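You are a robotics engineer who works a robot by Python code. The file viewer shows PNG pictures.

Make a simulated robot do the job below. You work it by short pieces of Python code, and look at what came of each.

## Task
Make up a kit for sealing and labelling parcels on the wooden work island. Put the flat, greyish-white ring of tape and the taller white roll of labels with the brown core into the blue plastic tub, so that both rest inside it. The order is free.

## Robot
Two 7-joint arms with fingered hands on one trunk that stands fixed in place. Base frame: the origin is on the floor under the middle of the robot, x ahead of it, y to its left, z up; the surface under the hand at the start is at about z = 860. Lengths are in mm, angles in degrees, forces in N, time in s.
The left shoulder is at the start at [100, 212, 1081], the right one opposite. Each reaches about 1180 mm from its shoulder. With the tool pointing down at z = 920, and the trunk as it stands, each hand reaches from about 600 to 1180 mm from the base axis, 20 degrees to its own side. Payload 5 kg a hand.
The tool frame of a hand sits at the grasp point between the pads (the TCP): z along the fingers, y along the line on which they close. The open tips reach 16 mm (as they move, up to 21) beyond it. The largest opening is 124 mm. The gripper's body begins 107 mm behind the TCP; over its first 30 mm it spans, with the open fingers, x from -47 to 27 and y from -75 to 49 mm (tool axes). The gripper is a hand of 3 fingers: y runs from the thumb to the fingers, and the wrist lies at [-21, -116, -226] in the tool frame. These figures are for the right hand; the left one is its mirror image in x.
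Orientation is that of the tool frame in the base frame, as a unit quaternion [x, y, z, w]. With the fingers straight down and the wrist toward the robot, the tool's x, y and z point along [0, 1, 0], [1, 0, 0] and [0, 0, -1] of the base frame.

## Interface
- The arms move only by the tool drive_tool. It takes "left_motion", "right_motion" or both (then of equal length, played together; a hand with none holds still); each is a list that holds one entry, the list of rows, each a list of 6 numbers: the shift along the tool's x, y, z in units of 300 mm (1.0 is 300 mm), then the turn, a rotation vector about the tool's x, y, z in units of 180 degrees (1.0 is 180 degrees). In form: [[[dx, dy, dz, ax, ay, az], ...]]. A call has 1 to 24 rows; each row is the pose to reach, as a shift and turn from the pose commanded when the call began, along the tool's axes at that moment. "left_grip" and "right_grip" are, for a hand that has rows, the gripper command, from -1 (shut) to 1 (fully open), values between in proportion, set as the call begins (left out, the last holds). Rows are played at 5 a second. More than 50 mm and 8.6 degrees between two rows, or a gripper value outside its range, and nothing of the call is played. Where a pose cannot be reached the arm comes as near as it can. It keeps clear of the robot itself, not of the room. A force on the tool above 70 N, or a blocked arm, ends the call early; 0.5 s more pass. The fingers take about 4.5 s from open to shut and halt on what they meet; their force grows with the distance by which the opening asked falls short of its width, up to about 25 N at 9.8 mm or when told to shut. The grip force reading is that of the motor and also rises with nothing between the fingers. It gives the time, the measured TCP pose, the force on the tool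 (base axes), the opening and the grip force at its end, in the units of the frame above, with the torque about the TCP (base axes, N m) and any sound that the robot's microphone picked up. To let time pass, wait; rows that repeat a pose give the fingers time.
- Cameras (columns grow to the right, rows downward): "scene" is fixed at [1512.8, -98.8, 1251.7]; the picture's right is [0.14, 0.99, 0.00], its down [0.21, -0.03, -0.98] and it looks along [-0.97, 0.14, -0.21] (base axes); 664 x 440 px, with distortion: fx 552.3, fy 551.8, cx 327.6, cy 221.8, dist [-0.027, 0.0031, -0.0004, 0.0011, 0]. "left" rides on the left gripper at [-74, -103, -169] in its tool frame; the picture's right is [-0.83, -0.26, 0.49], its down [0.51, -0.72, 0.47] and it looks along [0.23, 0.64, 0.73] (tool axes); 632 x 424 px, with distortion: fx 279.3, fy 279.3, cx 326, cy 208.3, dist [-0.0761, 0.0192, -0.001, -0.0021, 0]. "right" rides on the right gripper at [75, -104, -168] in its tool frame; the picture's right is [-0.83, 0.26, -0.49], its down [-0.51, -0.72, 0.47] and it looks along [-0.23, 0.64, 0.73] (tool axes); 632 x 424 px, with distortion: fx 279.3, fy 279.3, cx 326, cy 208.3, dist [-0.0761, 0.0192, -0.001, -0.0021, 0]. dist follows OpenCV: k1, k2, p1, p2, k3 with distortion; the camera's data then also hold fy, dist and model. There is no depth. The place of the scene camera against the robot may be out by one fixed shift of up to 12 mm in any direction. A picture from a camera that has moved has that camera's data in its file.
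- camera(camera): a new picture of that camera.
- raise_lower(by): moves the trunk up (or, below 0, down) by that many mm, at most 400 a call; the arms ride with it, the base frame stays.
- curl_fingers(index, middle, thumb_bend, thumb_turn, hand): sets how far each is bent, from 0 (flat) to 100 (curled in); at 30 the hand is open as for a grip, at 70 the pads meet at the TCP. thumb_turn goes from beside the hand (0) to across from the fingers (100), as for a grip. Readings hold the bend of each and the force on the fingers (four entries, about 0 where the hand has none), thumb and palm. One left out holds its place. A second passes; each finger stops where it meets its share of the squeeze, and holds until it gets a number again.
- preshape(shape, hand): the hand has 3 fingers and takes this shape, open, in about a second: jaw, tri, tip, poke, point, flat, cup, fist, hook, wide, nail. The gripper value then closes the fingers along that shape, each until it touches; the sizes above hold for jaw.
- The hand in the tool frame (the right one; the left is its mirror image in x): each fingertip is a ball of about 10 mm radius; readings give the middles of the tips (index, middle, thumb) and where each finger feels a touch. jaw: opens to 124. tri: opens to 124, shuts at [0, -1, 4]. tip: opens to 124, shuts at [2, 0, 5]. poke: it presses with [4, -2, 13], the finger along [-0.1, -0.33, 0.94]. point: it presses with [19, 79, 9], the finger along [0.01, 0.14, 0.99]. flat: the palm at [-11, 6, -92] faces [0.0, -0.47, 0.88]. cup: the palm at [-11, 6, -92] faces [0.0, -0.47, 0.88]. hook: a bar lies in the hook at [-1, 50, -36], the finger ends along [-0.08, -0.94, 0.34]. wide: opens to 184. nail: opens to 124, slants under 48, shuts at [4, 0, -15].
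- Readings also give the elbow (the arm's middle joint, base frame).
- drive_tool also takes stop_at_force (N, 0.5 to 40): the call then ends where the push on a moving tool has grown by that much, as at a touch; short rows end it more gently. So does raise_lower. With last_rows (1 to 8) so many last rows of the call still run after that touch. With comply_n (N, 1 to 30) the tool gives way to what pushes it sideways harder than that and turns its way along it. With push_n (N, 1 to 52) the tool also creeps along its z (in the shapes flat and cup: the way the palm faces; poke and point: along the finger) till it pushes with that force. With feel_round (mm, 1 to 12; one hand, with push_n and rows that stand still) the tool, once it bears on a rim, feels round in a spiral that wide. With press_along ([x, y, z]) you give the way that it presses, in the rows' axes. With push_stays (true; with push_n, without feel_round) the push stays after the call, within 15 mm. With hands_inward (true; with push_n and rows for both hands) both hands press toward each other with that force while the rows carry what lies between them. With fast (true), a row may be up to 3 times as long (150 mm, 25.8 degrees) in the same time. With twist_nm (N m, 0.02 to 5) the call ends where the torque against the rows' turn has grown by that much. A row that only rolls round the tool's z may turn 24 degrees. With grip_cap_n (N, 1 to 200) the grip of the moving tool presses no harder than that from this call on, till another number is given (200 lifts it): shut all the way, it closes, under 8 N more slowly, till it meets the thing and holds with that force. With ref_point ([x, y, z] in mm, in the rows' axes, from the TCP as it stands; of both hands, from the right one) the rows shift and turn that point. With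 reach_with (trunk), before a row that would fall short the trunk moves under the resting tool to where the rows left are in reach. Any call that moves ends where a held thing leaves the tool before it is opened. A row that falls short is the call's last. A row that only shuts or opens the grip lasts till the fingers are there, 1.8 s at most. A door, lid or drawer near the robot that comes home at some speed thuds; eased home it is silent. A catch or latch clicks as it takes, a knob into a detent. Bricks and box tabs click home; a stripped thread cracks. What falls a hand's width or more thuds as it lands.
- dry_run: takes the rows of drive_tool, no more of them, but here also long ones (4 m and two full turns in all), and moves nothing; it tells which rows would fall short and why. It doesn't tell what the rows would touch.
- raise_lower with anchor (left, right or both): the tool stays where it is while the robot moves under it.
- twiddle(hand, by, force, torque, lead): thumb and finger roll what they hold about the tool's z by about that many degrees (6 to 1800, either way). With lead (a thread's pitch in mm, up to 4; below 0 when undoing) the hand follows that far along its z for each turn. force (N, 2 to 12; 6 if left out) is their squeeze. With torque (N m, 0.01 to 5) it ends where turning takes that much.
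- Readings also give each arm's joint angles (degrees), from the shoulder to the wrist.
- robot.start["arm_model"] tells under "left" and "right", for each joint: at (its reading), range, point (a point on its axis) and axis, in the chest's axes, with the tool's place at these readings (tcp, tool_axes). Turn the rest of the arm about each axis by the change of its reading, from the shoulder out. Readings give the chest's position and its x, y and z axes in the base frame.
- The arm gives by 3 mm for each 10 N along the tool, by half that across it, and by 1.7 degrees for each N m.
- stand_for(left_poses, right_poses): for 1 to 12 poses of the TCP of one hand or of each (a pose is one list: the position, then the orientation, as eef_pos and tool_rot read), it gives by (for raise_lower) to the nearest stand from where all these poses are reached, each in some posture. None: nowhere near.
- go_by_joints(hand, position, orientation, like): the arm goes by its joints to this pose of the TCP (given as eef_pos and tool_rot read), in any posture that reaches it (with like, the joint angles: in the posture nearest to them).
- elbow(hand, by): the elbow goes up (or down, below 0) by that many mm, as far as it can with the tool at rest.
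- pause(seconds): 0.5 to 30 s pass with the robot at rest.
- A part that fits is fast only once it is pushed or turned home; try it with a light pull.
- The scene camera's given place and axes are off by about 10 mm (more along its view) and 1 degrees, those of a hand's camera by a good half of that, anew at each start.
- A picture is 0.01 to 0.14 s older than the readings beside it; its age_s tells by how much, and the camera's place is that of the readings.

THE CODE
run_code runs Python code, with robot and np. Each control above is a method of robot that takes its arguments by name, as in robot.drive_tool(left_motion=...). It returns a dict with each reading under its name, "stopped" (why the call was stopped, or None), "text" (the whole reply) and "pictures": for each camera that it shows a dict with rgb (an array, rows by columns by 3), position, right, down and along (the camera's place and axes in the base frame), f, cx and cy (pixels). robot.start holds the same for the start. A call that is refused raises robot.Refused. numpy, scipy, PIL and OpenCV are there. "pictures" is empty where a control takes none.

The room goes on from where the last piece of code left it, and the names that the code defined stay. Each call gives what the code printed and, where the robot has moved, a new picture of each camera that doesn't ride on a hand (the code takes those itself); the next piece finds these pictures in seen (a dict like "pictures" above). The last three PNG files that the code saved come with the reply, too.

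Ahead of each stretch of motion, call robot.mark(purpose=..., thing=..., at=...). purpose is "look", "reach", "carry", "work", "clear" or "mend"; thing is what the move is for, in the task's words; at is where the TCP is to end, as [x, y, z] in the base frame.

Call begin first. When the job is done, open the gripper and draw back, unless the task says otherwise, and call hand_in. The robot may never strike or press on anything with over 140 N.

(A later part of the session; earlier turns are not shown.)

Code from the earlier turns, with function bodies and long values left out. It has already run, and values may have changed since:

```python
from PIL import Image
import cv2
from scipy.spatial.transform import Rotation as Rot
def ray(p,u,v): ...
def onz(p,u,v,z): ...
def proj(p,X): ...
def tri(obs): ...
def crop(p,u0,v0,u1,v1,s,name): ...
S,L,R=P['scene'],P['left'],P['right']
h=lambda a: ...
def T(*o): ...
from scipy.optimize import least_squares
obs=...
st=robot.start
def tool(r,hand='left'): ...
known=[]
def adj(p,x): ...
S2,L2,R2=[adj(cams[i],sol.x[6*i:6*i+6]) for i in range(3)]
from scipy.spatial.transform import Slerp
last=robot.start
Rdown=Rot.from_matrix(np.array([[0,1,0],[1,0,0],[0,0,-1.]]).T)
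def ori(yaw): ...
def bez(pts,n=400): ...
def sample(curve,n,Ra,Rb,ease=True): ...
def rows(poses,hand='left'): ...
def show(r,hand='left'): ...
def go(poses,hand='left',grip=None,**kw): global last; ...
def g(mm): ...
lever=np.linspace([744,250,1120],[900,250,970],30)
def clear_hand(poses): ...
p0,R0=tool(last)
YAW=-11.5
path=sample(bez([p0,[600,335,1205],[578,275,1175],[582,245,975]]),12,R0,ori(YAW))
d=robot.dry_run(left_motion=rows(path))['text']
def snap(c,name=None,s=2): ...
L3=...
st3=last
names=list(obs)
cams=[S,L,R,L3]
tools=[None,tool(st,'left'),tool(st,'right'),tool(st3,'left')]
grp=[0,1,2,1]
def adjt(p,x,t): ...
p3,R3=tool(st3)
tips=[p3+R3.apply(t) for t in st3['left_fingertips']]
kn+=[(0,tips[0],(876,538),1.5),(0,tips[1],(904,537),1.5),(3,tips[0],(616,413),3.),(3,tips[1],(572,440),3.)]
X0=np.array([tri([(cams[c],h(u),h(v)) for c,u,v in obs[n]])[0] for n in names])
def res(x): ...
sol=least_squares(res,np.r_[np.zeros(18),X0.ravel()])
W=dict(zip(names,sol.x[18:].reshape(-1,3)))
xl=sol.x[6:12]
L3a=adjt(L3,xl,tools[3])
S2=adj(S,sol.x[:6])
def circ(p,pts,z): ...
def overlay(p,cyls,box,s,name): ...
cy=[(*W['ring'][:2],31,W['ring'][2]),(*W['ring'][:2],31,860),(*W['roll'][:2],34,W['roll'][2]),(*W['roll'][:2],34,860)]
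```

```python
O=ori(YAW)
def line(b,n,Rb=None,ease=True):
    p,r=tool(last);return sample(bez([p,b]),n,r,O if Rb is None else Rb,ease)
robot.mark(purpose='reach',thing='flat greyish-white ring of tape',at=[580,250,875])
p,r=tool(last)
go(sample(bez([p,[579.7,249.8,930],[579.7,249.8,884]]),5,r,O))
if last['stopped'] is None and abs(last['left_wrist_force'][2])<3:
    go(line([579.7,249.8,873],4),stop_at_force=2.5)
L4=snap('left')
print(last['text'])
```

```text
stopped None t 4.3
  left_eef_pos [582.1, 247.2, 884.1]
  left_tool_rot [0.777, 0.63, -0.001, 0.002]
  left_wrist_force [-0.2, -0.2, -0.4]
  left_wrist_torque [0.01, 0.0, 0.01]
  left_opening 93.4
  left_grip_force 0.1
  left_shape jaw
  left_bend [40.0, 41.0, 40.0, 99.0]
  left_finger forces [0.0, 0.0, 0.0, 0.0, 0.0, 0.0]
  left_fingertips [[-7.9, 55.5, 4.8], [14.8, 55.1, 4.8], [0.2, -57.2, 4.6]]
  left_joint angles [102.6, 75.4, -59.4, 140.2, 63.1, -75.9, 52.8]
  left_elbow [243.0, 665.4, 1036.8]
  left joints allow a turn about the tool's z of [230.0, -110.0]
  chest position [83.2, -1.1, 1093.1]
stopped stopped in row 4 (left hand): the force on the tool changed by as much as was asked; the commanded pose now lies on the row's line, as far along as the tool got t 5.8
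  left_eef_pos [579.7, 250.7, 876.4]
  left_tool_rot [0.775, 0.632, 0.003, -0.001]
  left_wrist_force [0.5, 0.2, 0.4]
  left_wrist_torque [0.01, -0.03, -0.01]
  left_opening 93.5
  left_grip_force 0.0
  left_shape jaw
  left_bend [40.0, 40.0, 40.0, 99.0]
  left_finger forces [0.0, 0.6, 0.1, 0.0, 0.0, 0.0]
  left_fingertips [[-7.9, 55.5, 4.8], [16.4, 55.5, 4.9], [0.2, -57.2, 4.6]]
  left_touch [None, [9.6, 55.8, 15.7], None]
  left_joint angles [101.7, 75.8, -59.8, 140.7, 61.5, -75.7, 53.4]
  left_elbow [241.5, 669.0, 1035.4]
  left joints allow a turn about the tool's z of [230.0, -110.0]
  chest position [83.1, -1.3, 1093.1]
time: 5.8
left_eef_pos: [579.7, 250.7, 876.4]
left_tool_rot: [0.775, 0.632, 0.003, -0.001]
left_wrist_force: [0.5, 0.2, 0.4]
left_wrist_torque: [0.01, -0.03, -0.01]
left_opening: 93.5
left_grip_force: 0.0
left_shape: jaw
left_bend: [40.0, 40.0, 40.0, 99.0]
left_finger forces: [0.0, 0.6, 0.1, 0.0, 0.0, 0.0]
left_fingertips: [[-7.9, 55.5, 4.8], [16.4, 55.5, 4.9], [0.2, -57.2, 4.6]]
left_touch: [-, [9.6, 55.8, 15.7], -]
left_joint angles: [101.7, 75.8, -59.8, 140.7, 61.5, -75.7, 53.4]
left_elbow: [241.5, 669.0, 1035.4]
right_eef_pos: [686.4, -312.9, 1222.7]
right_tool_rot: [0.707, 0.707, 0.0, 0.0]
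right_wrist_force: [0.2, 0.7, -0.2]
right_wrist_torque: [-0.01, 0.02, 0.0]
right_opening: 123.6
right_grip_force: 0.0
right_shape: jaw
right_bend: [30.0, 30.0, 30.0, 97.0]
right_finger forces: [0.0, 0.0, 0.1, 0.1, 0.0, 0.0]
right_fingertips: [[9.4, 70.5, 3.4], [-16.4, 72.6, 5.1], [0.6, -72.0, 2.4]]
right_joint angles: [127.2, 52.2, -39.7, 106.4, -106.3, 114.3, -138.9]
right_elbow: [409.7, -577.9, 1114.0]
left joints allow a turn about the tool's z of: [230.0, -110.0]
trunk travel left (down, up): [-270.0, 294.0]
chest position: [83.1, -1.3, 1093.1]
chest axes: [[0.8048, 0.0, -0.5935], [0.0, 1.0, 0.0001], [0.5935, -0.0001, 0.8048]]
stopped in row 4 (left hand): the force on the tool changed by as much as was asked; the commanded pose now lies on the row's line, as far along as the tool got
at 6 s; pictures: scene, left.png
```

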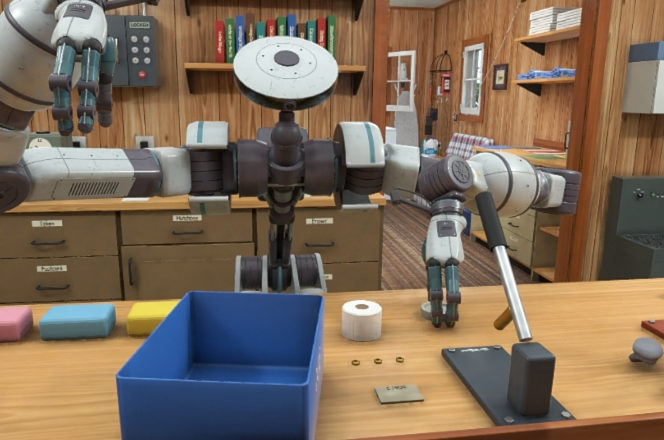

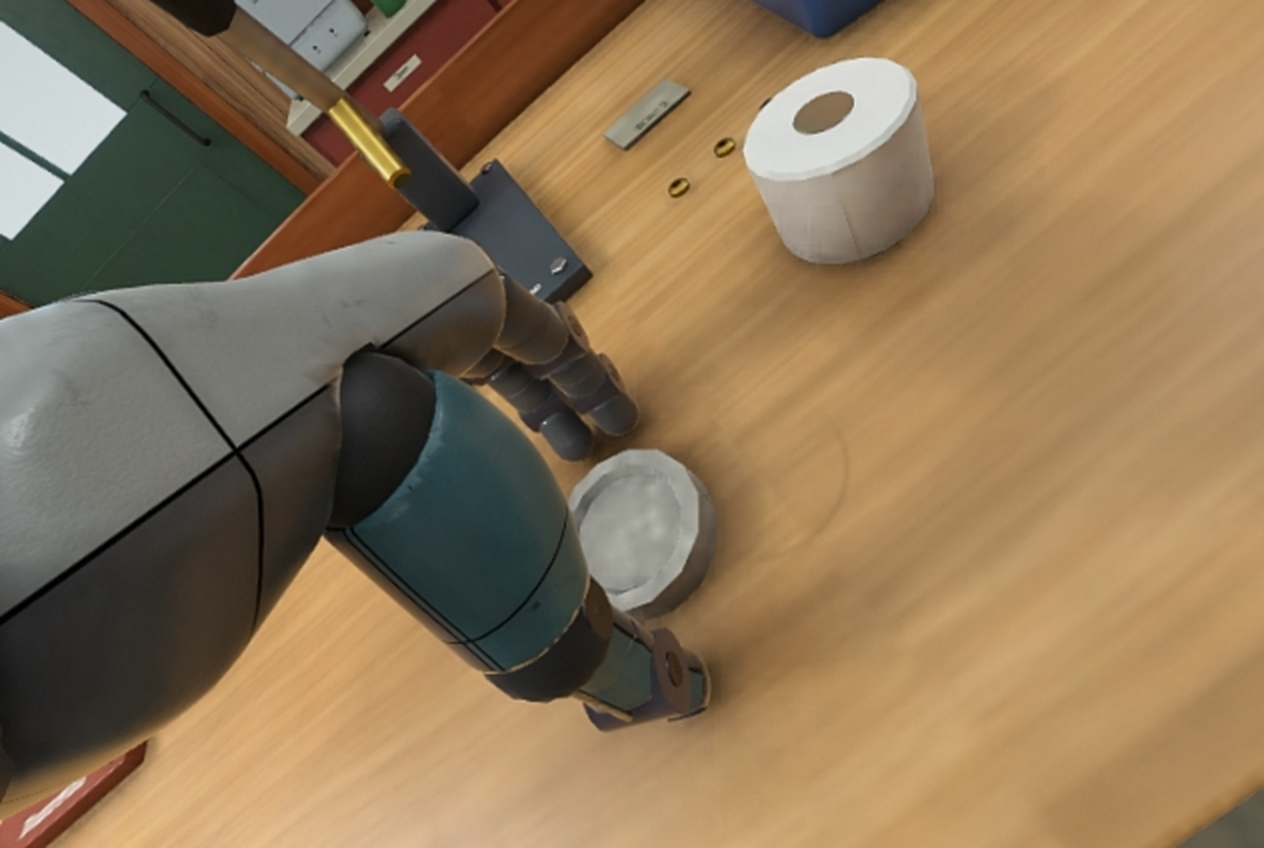

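```python
L4a=adjt(L4,xl,tool(last))
c,f=circ(L4a,[(570,499),(594,467),(627,449),(660,450),(685,467),(698,495),(696,535),(677,573),(647,602),(622,612)],874);print(c,f)
p,r=tool(last);off=r.inv().apply(np.r_[c[:2],874]-p);print(off)
print('roll',circ(L4a,[(743,153),(760,112),(800,77),(867,57),(905,68),(916,93),(885,140),(830,174),(775,181)],910))
if np.abs(off[:2]).max()<5:
    go([(p+[0,0,.7],r)]*2,grip=-1,grip_cap_n=12)
    L5=snap('left')
```

```text
[580.6 251.6  31.6] [-0.8  0.2  0.5  0.1 -0.  -0.1 -0.3 -0.5  0.2  0.6]
[1.04845284 0.69513549 2.40780674]
roll (array([641.1,  94.5,  33.6]), array([-0.8, -0.8,  1.3,  0.3, -0.7, -0.2, -0.3,  0.9,  0.3]))
stopped None t 8.4
  left_eef_pos [579.8, 250.6, 876.6]
  left_tool_rot [0.775, 0.632, 0.002, 0.0]
  left_wrist_force [0.7, 0.6, -0.1]
  left_wrist_torque [-0.02, -0.03, 0.02]
  left_opening 51.2
  left_grip_force 12.5
  left_shape jaw
  left_bend [55.0, 55.0, 52.0, 100.0]
  left_finger forces [7.8, 4.1, 0.1, 0.0, 12.0, 0.0]
  left_fingertips [[-8.2, 33.3, 5.2], [16.5, 32.0, 5.4], [-0.6, -40.8, 3.8]]
  left_touch [[-8.1, 27.7, 4.4], [12.2, 26.0, 5.1], [-1.4, -32.8, 3.4]]
  left_joint angles [101.7, 75.7, -59.7, 140.7, 61.6, -75.7, 53.4]
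  left_elbow [241.5, 669.0, 1035.4]
  left joints allow a turn about the tool's z of [230.0, -110.0]
  chest position [83.2, -1.2, 1093.1]
at 8 s; pictures: scene, left.png
```

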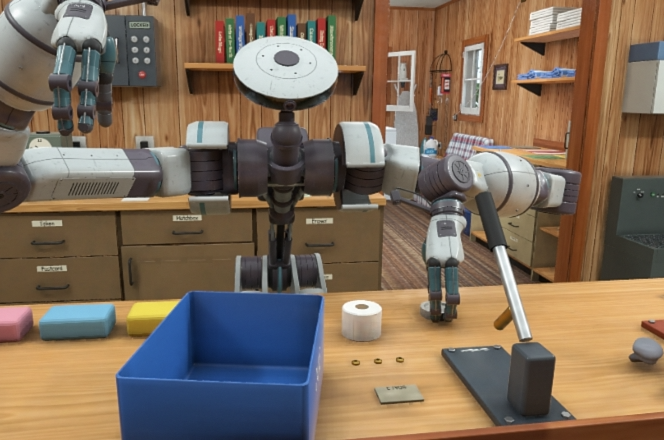

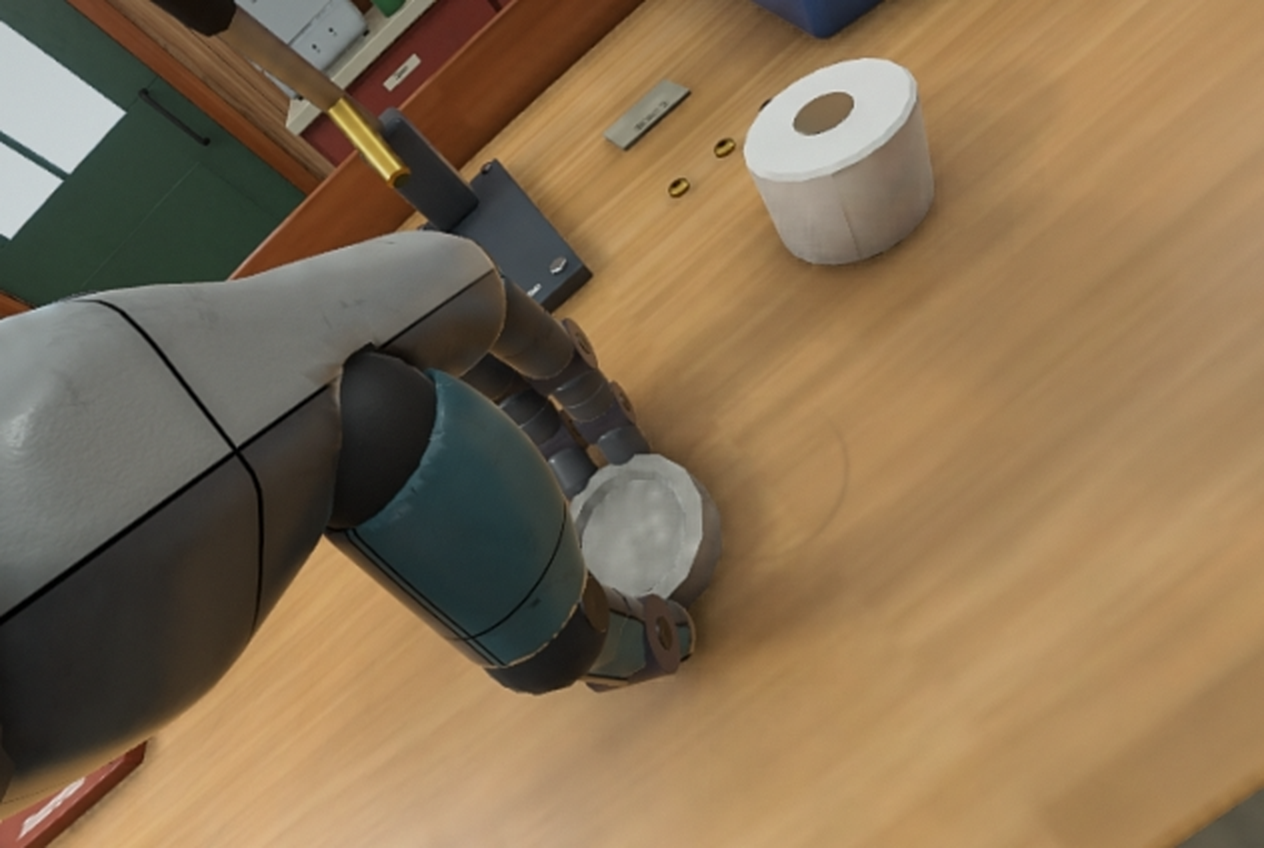

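```python
M=robot.start['arm_model']['left']
def fk(q,r=None):
    r=r or last
    Rm=np.eye(3);t=np.zeros(3);pts=[];ax=[]
    for i in range(7):
        pt=Rm@np.array(M['point'][i])+t;a=Rm@np.array(M['axis'][i]);pts.append(pt);ax.append(a)
        Q=Rot.from_rotvec(a/np.linalg.norm(a)*np.radians(q[i]-M['at'][i])).as_matrix()
        Rm=Q@Rm;t=Q@(t-pt)+pt
    C=np.array(r['chest axes']).T;c=np.array(r['chest position'])
    return C@(Rm@M['tcp']+t)+c,C@Rm@np.array(M['tool_axes']).T,np.array(pts)@C.T+c,np.array(ax)@C.T
def ik(p,r,ez,q0):
    def f(q):
        t,Rm,pts,_=fk(q);return np.r_[t-p,300*(Rot.from_matrix(Rm)*r.inv()).as_rotvec(),.3*(pts[3][2]-ez)]
    return least_squares(f,q0).x
lever=np.linspace([742.5,251,1116],[900,251,970],30)
def armclear(q):
    t,Rm,pts,ax=fk(q);seg=pts[5]+np.linspace(0,480,49)[:,None]*ax[4]
    D=np.linalg.norm(seg[:,None]-lever[None],axis=2);i=np.unravel_index(D.argmin(),D.shape)
    return round(D.min()),int(i[0]*10),pts[3].round().tolist()
q=last['left_joint angles'];print(fk(q)[0],fk(q)[2][3])
TC=np.mean([W[k] for k in['tfl','tnl','tnr','tfr']],0);eu=O.apply([0,1,0]);ev=O.apply([1,0,0])
def tub(a,b,z): return np.r_[(TC+a*eu+b*ev)[:2],z]
for a,b in[(-30,36),(-30,-36),(28,-36),(28,36),(0,0)]:
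    for z in(1030,880):
        print(a,b,tub(a,b,z).round(),[armclear(ik(tub(a,b,z),O,ez,q)) for ez in(1000,1080,1180)])
```

```text
[578.2452019  248.38732277 876.65165188] [ 241.53866712  666.43432246 1035.77477992]
-30 36 [ 852.  -72. 1030.] [(119, 290, [566.0, 288.0, 1000.0]), (104, 290, [562.0, 337.0, 1080.0]), (144, 280, [544.0, 361.0, 1180.0])]
-30 36 [852. -72. 880.] [(129, 250, [549.0, 357.0, 1000.0]), (103, 260, [551.0, 371.0, 1080.0]), (113, 250, [544.0, 361.0, 1180.0])]
-30 -36 [ 837. -142. 1030.] [(157, 340, [572.0, 228.0, 1000.0]), (117, 360, [574.0, 278.0, 1080.0]), (150, 350, [559.0, 304.0, 1180.0])]
-30 -36 [ 837. -142.  880.] [(152, 310, [564.0, 299.0, 1000.0]), (117, 330, [568.0, 314.0, 1080.0]), (133, 320, [559.0, 305.0, 1180.0])]
28 -36 [ 894. -154. 1030.] [(177, 350, [571.0, 182.0, 1000.0]), (118, 370, [578.0, 240.0, 1080.0]), (144, 360, [565.0, 267.0, 1180.0])]
28 -36 [ 894. -154.  880.] [(153, 330, [569.0, 263.0, 1000.0]), (111, 350, [574.0, 279.0, 1080.0]), (130, 340, [565.0, 268.0, 1180.0])]
28 36 [ 909.  -83. 1030.] [(128, 300, [571.0, 242.0, 1000.0]), (92, 310, [571.0, 297.0, 1080.0]), (132, 300, [555.0, 323.0, 1180.0])]
28 36 [909. -83. 880.] [(124, 270, [560.0, 318.0, 1000.0]), (89, 280, [563.0, 334.0, 1080.0]), (102, 280, [555.0, 323.0, 1180.0])]
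0 0 [ 874. -113. 1030.] [(142, 320, [571.0, 237.0, 1000.0]), (106, 330, [573.0, 290.0, 1080.0]), (141, 320, [557.0, 315.0, 1180.0])]
0 0 [ 874. -113.  880.] [(138, 290, [561.0, 310.0, 1000.0]), (104, 300, [565.0, 326.0, 1080.0]), (118, 300, [557.0, 315.0, 1180.0])]
at 8 s; pictures: none, as the robot has not moved
```

```python
p,r=tool(last);A=tub(26,-34,1005)
path=sample(bez([p,p+[0,0,150],[610,40,1080],A+[-20,15,85],A]),17,r,O)
print([p.round().tolist() for p,r in path]);print(clear_hand(path))
print([min(armclear(ik(pp,rr,ez,q))[0] for ez in(1030,1080,1130)) for pp,rr in path])
d=robot.dry_run(left_motion=rows(path+[(tub(26,-34,878),O)]))['text'];print(d)
if 'every row is in reach' in d and min(clear_hand(path))>=30:
    robot.mark(purpose='carry',thing='flat greyish-white ring of tape',at=tub(26,-34,880).round().tolist())
    go(path)
    L6=snap('left');S6=snap('scene');R6=snap('right')
```

```text
[[580.0, 250.0, 893.0], [582.0, 242.0, 924.0], [587.0, 222.0, 959.0], [597.0, 195.0, 986.0], [612.0, 164.0, 1008.0], [629.0, 132.0, 1025.0], [649.0, 99.0, 1038.0], [671.0, 67.0, 1048.0], [695.0, 35.0, 1055.0], [721.0, 5.0, 1059.0], [748.0, -25.0, 1061.0], [776.0, -54.0, 1061.0], [806.0, -81.0, 1058.0], [836.0, -107.0, 1051.0], [866.0, -131.0, 1038.0], [886.0, -147.0, 1019.0], [893.0, -151.0, 1005.0]]
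[57, 50, 42, 40, 53, 78, 106, 133, 159, 184, 208, 230, 255, 281, 304, 320, 324]
[276, 275, 274, 272, 267, 250, 228, 203, 178, 156, 138, 126, 120, 113, 112, 114, 114]
every row is in reach
left fingertips at the last pose, as now bent (base frame): [[922.0, -167.0, 874.0], [926.0, -143.0, 874.0], [851.0, -144.0, 875.0]]
stopped None t 12.3
  left_eef_pos [890.5, -150.7, 1004.8]
  left_tool_rot [0.774, 0.633, 0.001, 0.0]
  left_wrist_force [-0.8, -0.1, 0.3]
  left_wrist_torque [0.0, 0.02, -0.02]
  left_opening 50.9
  left_grip_force 11.8
  left_shape jaw
  left_bend [55.0, 55.0, 52.0, 100.0]
  left_finger forces [7.5, 3.9, 0.1, 0.1, 12.2, 0.0]
  left_fingertips [[-8.2, 33.3, 5.2], [16.5, 32.0, 5.4], [-0.6, -40.8, 3.8]]
  left_touch [[-7.7, 25.7, 4.5], [12.4, 25.9, 4.8], [-2.1, -32.8, 3.6]]
  left_joint angles [126.0, 9.8, -70.3, 76.4, 55.6, -85.7, 50.2]
  left_elbow [578.1, 260.4, 1088.9]
  left joints allow a turn about the tool's z of [110.0, -100.0]
  chest position [82.9, -1.1, 1093.7]
at 12 s; pictures: scene, left.png, scene.png, right.png
```

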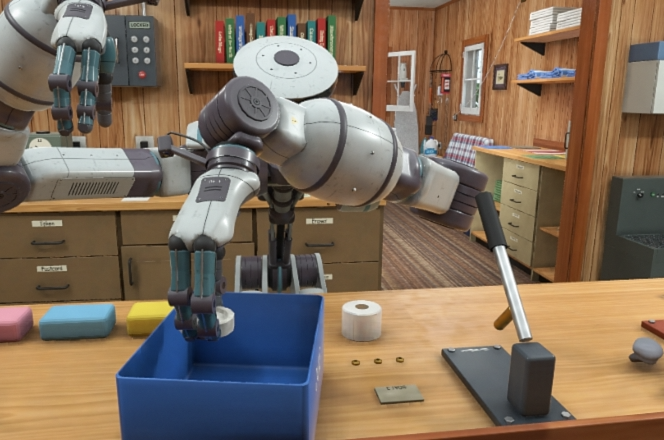

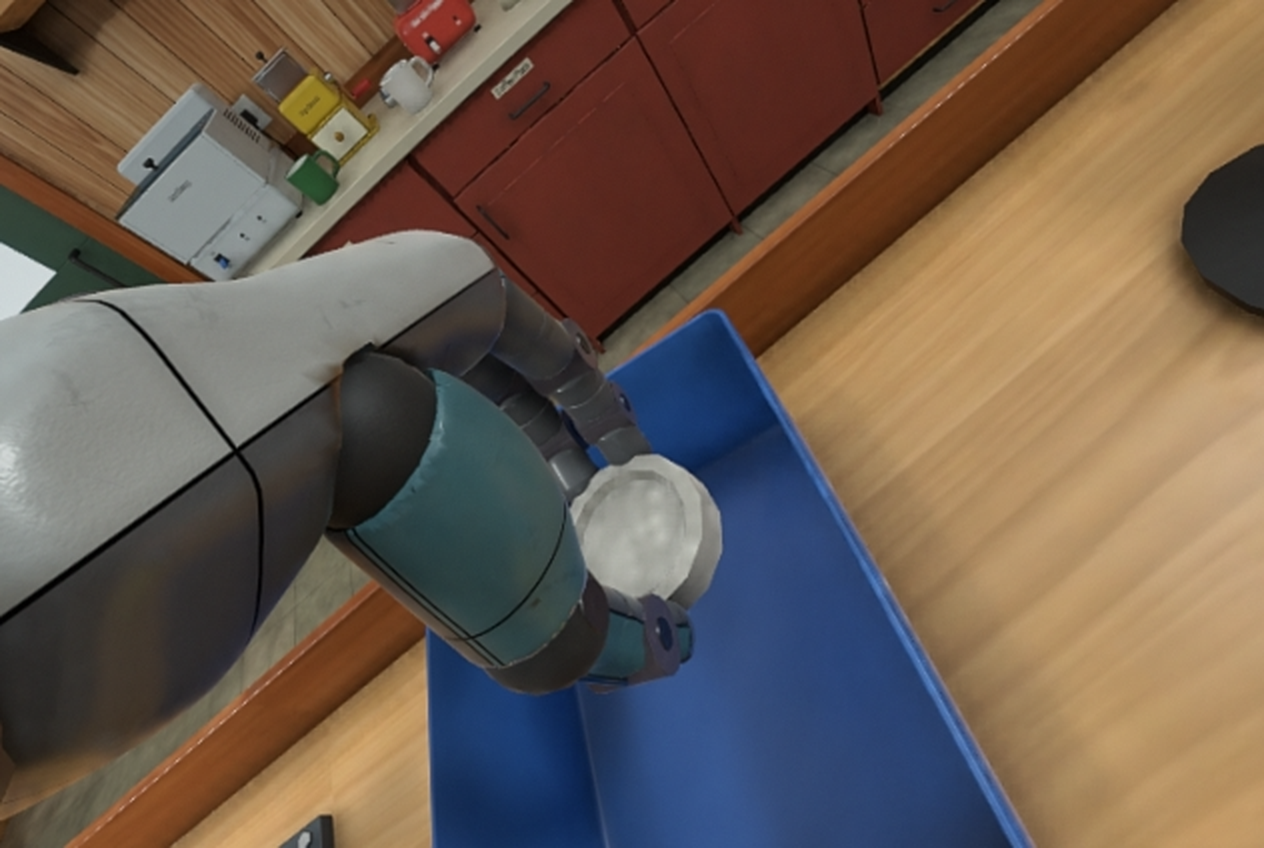

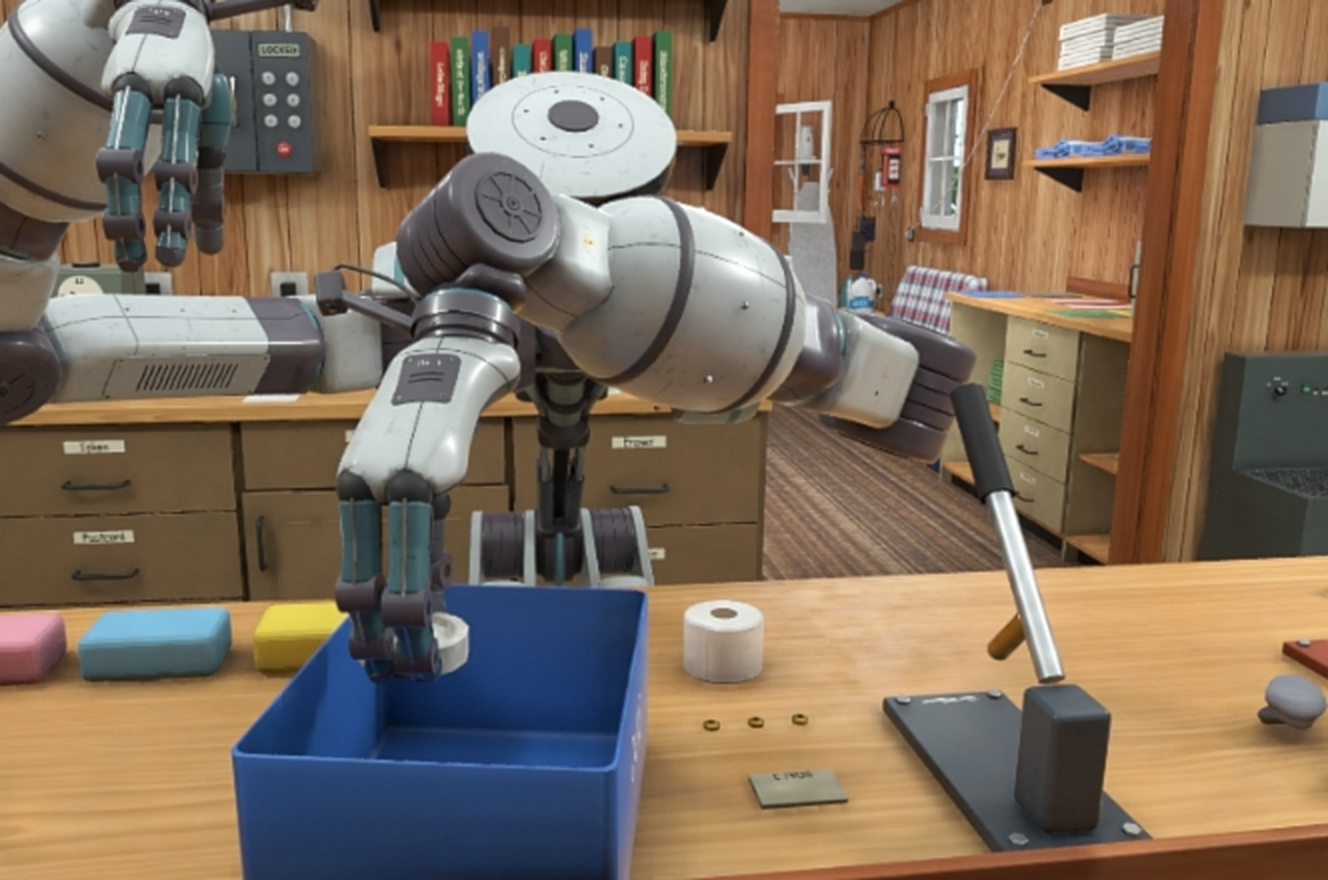

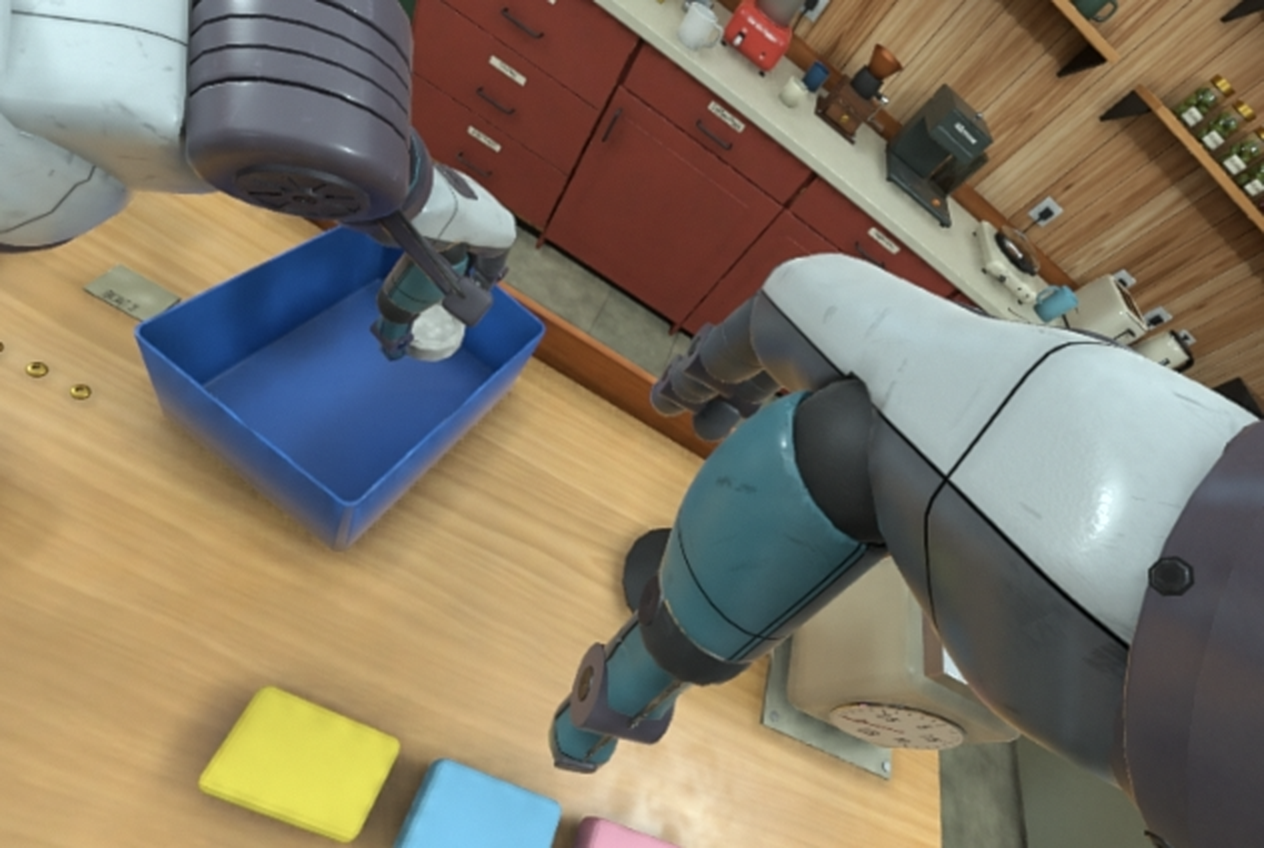

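```python
L6a=adjt(L6,xl,tool(last));La=adjt(L,xl,tools[1]);Ra=adjt(R,sol.x[12:18],tools[2])
def ab(X): d=X-TC;return round(d@eu,1),round(d@ev,1)
chk=[ab(onz(L6a,h(u),h(v),977)) for u,v in[(716,310),(1020,840),(431,800)]];print(chk)
fl=tri([(La,h(1255),h(187)),(Ra,h(381),h(278))]);print('floor',fl,ab(fl[0]))
print([ab(onz(L6a,h(u),h(v),863)) for u,v in[(604,840),(578,690),(730,452)]])
if abs(chk[1][1]+96)<8:
    go(line(tub(26,-34,890),6))
    if last['stopped'] is None and np.linalg.norm(last['left_wrist_force'])<3:
        go(line(tub(26,-34,875),4),stop_at_force=2.5)
    L7=snap('left')
```

```text
[(np.float64(125.5), np.float64(-99.5)), (np.float64(-98.9), np.float64(-102.9)), (np.float64(-30.1), np.float64(97.7))]
floor (array([ 889.2, -101. , 1015.2]), [3.7, 3.7]) (np.float64(12.5), np.float64(14.6))
[(np.float64(-54.6), np.float64(93.3)), (np.float64(26.0), np.float64(92.2)), (np.float64(124.8), np.float64(-56.2))]
stopped None t 13.8
  left_eef_pos [894.4, -152.3, 888.9]
  left_tool_rot [0.774, 0.633, 0.0, 0.001]
  left_wrist_force [0.5, 0.1, 0.0]
  left_wrist_torque [0.0, -0.01, -0.04]
  left_opening 50.9
  left_grip_force 12.3
  left_shape jaw
  left_bend [55.0, 55.0, 52.0, 100.0]
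  left_finger forces [7.4, 3.9, 0.0, 0.1, 12.1, 0.0]
  left_fingertips [[-8.2, 33.3, 5.2], [16.5, 32.0, 5.4], [-0.6, -40.8, 3.8]]
  left_touch [[-7.3, 25.7, 4.7], [12.0, 25.7, 4.9], [-2.4, -33.8, 3.7]]
  left_joint angles [118.7, 11.2, -74.1, 78.9, 49.9, -79.8, 53.3]
  left_elbow [574.4, 272.7, 1027.1]
  left joints allow a turn about the tool's z of [110.0, -100.0]
  chest position [83.3, -1.3, 1093.3]
stopped stopped in row 4 (left hand): the force on the tool changed by as much as was asked; the commanded pose now lies on the row's line, as far along as the tool got t 15.4
  left_eef_pos [891.5, -153.1, 880.4]
  left_tool_rot [0.774, 0.633, 0.0, 0.001]
  left_wrist_force [0.4, 1.2, 0.2]
  left_wrist_torque [0.03, 0.01, -0.03]
  left_opening 50.8
  left_grip_force 11.8
  left_shape jaw
  left_bend [55.0, 56.0, 53.0, 100.0]
  left_finger forces [7.4, 4.0, 0.0, 0.0, 12.2, 0.0]
  left_fingertips [[-8.2, 33.3, 5.2], [16.5, 32.0, 5.4], [-0.6, -40.8, 3.8]]
  left_touch [[-7.0, 26.2, 5.4], [12.2, 25.2, 5.4], [-2.4, -32.7, 4.4]]
  left_joint angles [117.8, 11.4, -74.3, 79.4, 49.1, -79.6, 53.7]
  left_elbow [572.6, 273.2, 1019.1]
  left joints allow a turn about the tool's z of [110.0, -100.0]
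  chest position [83.1, -1.2, 1093.3]
at 15 s; pictures: scene, left.png
```

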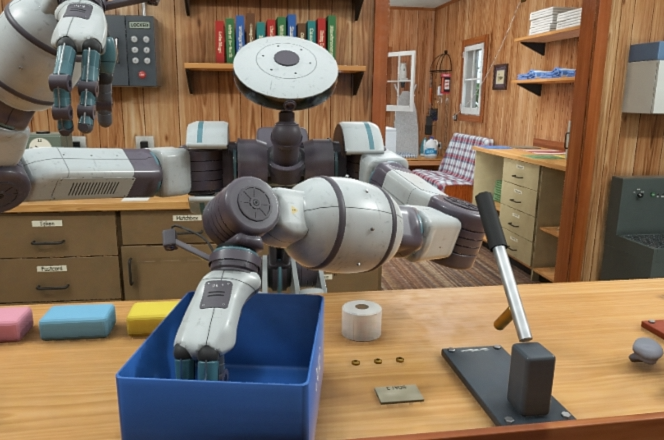

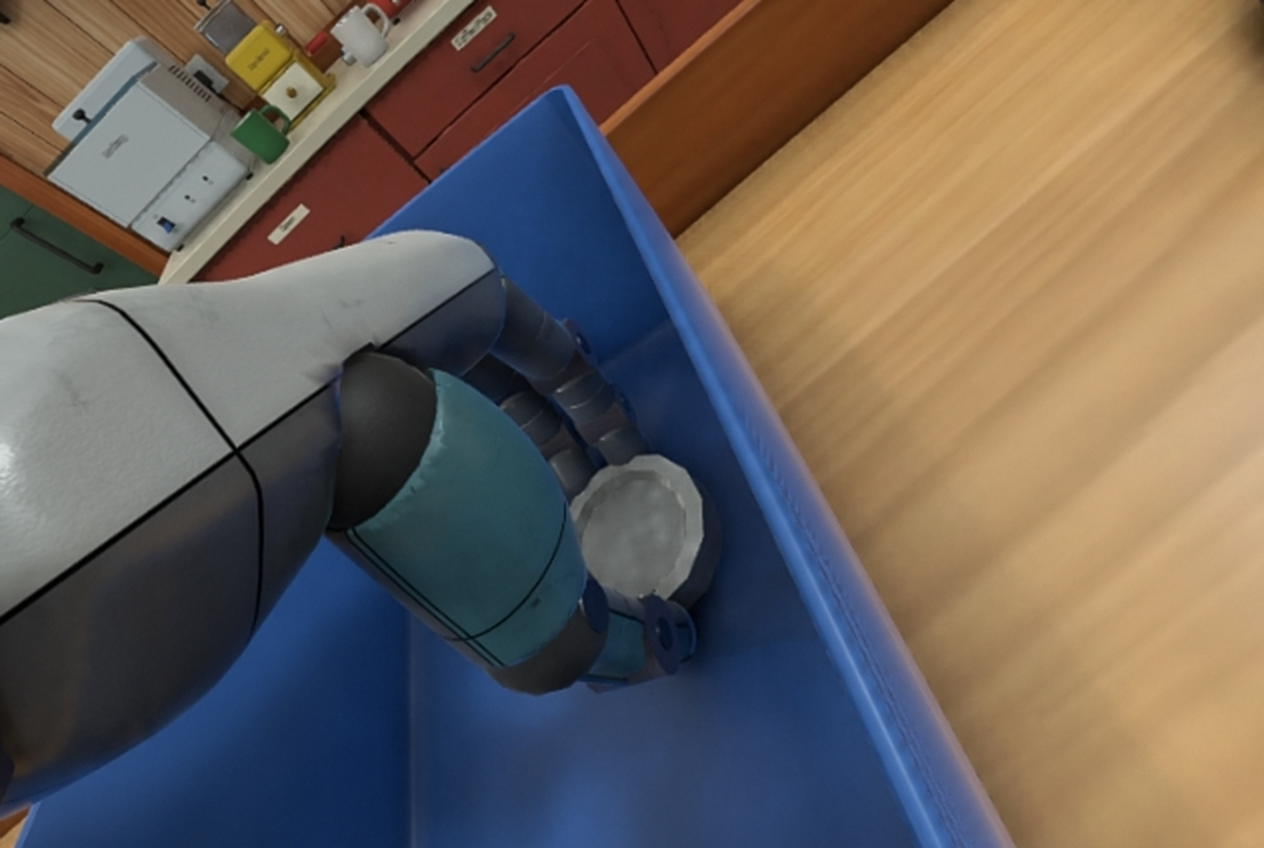

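```python
p,r=tool(last)
robot.mark(purpose='clear',thing='flat greyish-white ring of tape',at=[891,-153,882])
go([(p,r)],grip=g(92))
if last['left_opening']>75:
    p,r=tool(last)
    B=np.array([641.5,92.,950])
    c1=bez([p,p+[0,0,85]])
    c2=bez([p+[0,0,85],p+[0,0,200],[740,-20,1060],B+[0,0,140],B])
    path=sample(np.vstack([c1,c2[1:]]),16,r,O)
    print([(ab(pp),round(pp[2])) for pp,rr in path]);print(clear_hand(path))
    d=robot.dry_run(left_motion=rows(path))['text'];print(d)
    if 'every row is in reach' in d:
        robot.mark(purpose='reach',thing='white roll of labels with the brown core',at=[642,92,895])
        go(path)
        L8=snap('left');R8=snap('right')
```

```text
stopped None t 17.2
  left_eef_pos [891.6, -153.1, 880.4]
  left_tool_rot [0.775, 0.632, 0.001, 0.002]
  left_wrist_force [-0.1, -0.2, 1.2]
  left_mean force [-0.09, -0.16, 0.38]
  left_wrist_torque [-0.01, -0.03, -0.01]
  left_opening 94.1
  left_grip_force 0.1
  left_shape jaw
  left_bend [40.0, 40.0, 39.0, 99.0]
  left_finger forces [0.0, 0.6, 0.0, 0.1, 0.1, 0.0]
  left_fingertips [[-9.4, 54.8, 5.0], [15.0, 56.1, 4.8], [0.8, -57.9, 4.5]]
  left_touch [None, [11.1, 56.0, 17.1], None]
  left_joint angles [117.8, 11.4, -74.3, 79.5, 49.1, -79.6, 53.8]
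  left_elbow [572.6, 273.2, 1019.1]
  left joints allow a turn about the tool's z of [110.0, -100.0]
  chest position [83.1, -1.2, 1093.3]
[((np.float64(25.3), np.float64(-35.9)), 895), ((np.float64(25.3), np.float64(-35.9)), 925), ((np.float64(25.3), np.float64(-35.9)), 963), ((np.float64(18.2), np.float64(-31.8)), 999), ((np.float64(-4.0), np.float64(-18.7)), 1026), ((np.float64(-32.9), np.float64(-1.3)), 1042), ((np.float64(-63.7), np.float64(17.7)), 1052), ((np.float64(-95.2), np.float64(37.4)), 1058), ((np.float64(-126.8), np.float64(57.6)), 1060), ((np.float64(-158.2), np.float64(78.1)), 1059), ((np.float64(-189.2), np.float64(98.7)), 1054), ((np.float64(-219.0), np.float64(119.0)), 1044), ((np.float64(-245.3), np.float64(137.4)), 1025), ((np.float64(-262.7), np.float64(149.9)), 994), ((np.float64(-268.1), np.float64(154.0)), 965), ((np.float64(-268.7), np.float64(154.4)), 950)]
[326, 326, 326, 320, 303, 280, 256, 232, 211, 190, 170, 149, 131, 118, 114, 114]
every row is in reach
left fingertips at the last pose, as now bent (base frame): [[694.0, 73.0, 946.0], [700.0, 96.0, 946.0], [586.0, 104.0, 948.0]]
stopped None t 20.9
  left_eef_pos [641.7, 91.5, 949.9]
  left_tool_rot [0.774, 0.633, -0.003, 0.0]
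  left_wrist_force [0.1, -0.7, 1.1]
  left_wrist_torque [-0.03, 0.02, 0.02]
  left_opening 93.6
  left_grip_force 0.1
  left_shape jaw
  left_bend [40.0, 40.0, 40.0, 99.0]
  left_finger forces [0.0, 0.0, 0.0, 0.1, 0.0, 0.0]
  left_fingertips [[-8.2, 54.3, 5.0], [15.0, 56.1, 4.8], [0.1, -57.5, 3.5]]
  left_joint angles [114.2, 47.3, -62.0, 130.6, 61.6, -94.7, 63.2]
  left_elbow [441.8, 539.5, 1025.1]
  left joints allow a turn about the tool's z of [230.0, -120.0]
  chest position [83.1, -1.1, 1093.6]
at 21 s; pictures: scene, left.png, right.png
```

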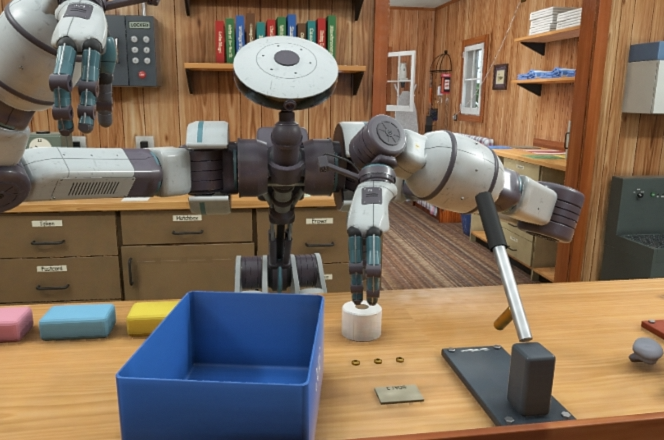

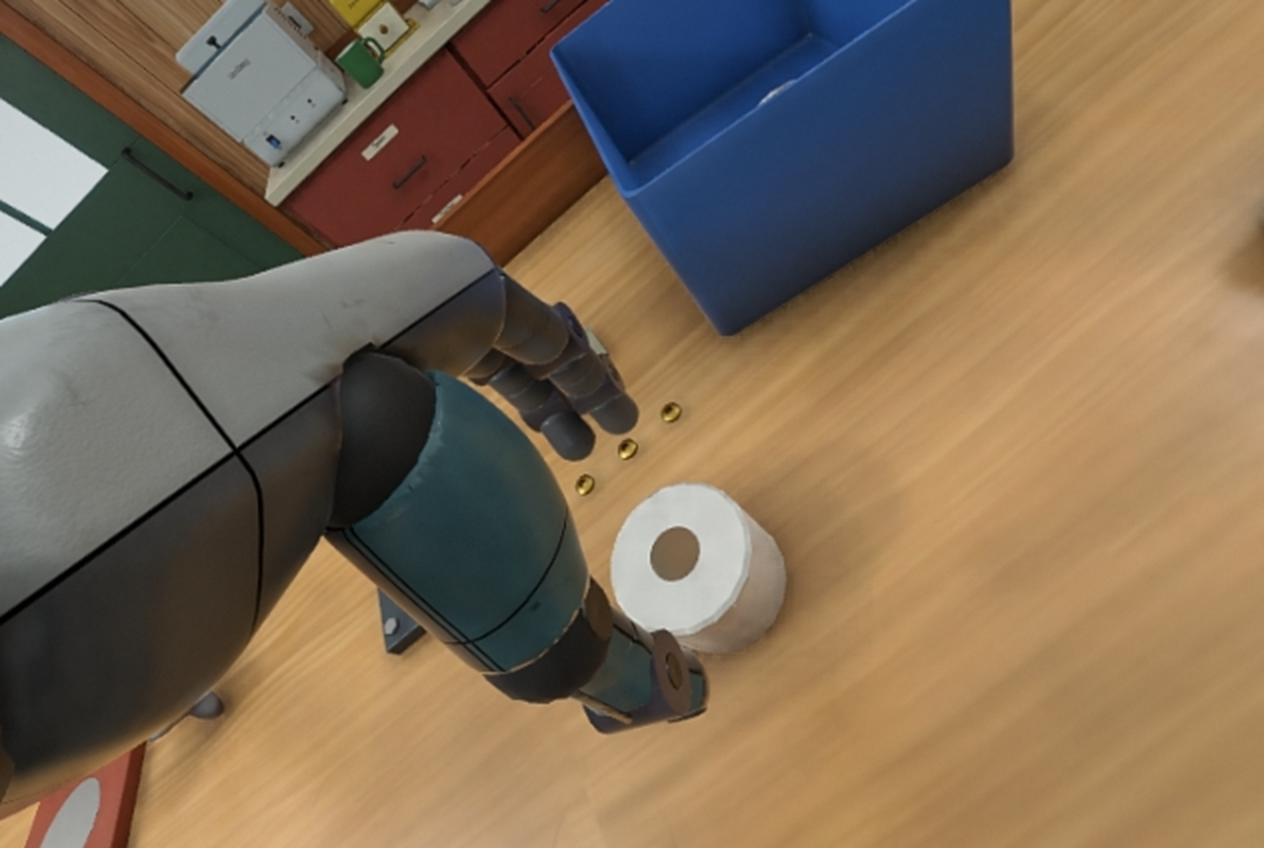

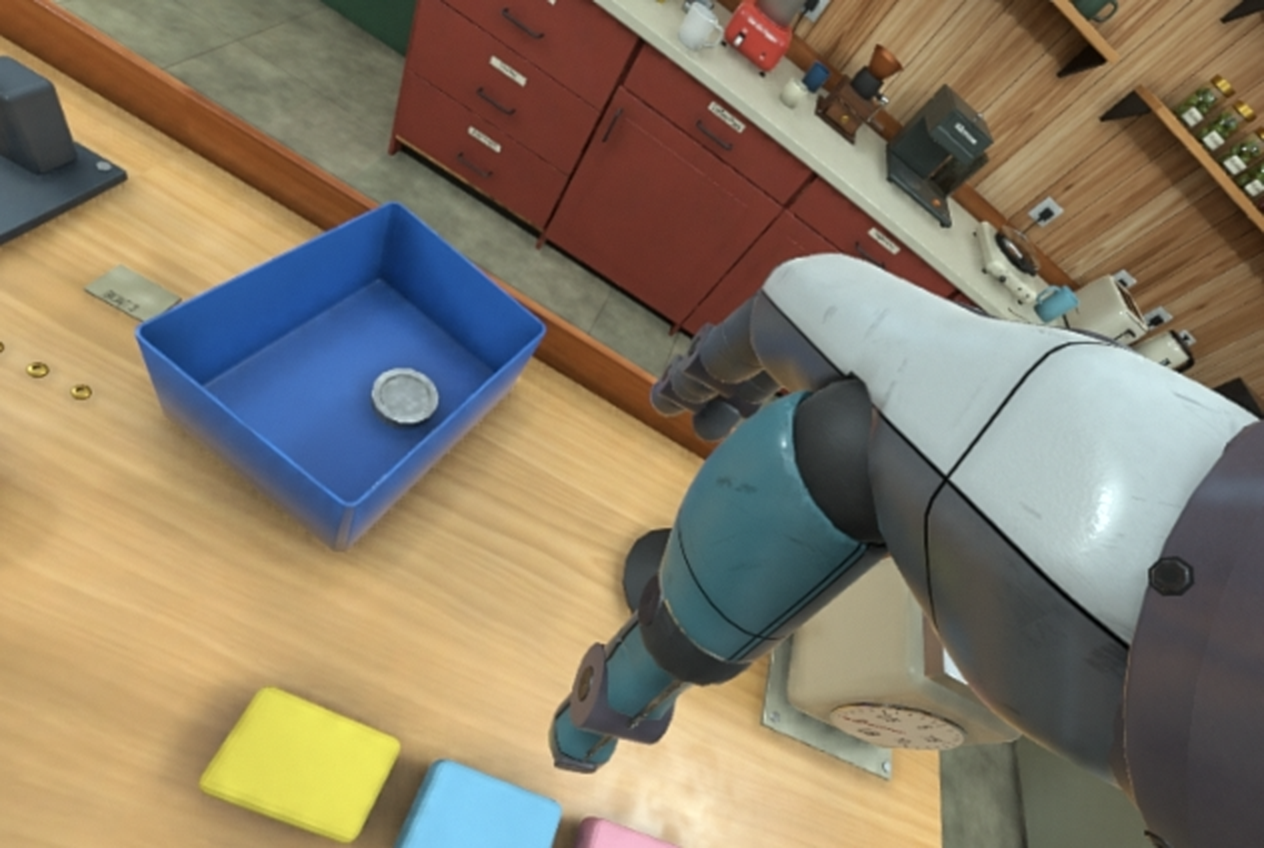

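```python
L8a=adjt(L8,xl,tool(last))
C=onz(L8a,h(675),h(553),910);print(C,tri([(L8a,h(675),h(553)),(L3a,h(874),h(288)),(L4a,h(823),h(112))]))
G=np.r_[(C-1.5*ev+1.5*eu)[:2],894];print(G)
if np.linalg.norm(G[:2]-[642,92])<8:
    robot.mark(purpose='reach',thing='white roll of labels with the brown core',at=G.round().tolist())
    go(line(G,5))
    if last['stopped'] is None and max(last['left_finger forces'])<1:
        p,r=tool(last)
        go([(p,r)],grip=-1,grip_cap_n=14)
    L9=snap('left')
```

```text
[643.40313505  92.05194838 910.        ] (array([643.9,  92.1, 909.9]), [0.4, 0.6, 0.3])
[644.5739702   90.28300943 894.        ]
stopped None t 22.2
  left_eef_pos [644.7, 93.1, 894.6]
  left_tool_rot [0.774, 0.633, -0.002, -0.002]
  left_wrist_force [-0.4, 0.4, 0.3]
  left_wrist_torque [0.01, 0.0, 0.0]
  left_opening 93.6
  left_grip_force 0.1
  left_shape jaw
  left_bend [40.0, 40.0, 40.0, 99.0]
  left_finger forces [0.1, 0.0, 0.1, 0.1, 0.0, 0.0]
  left_fingertips [[-8.2, 54.3, 5.0], [15.0, 56.1, 4.8], [0.1, -57.5, 3.5]]
  left_joint angles [109.6, 48.5, -65.2, 131.4, 55.6, -90.9, 63.7]
  left_elbow [430.2, 549.4, 994.9]
  left joints allow a turn about the tool's z of [230.0, -100.0]
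  chest position [83.2, -1.3, 1093.3]
stopped None t 24.3
  left_eef_pos [644.7, 93.1, 894.4]
  left_tool_rot [0.774, 0.633, -0.003, -0.001]
  left_wrist_force [0.2, -0.2, 0.0]
  left_mean force [-0.01, 0.05, 0.11]
  left_wrist_torque [-0.02, 0.04, 0.04]
  left_opening 58.7
  left_grip_force 13.5
  left_shape jaw
  left_bend [51.0, 53.0, 50.0, 100.0]
  left_finger forces [7.6, 5.4, 0.1, 0.0, 13.4, 0.1]
  left_fingertips [[-8.5, 38.3, 5.0], [15.5, 35.9, 4.4], [-0.6, -42.5, 4.8]]
  left_touch [[-7.0, 31.4, 4.7], [13.5, 29.5, 4.7], [0.2, -35.0, 4.1]]
  left_joint angles [109.5, 48.5, -65.2, 131.5, 55.6, -90.9, 63.7]
  left_elbow [430.2, 549.4, 994.9]
  left joints allow a turn about the tool's z of [230.0, -100.0]
  chest position [83.3, -1.2, 1093.3]
at 24 s; pictures: scene, left.png
```

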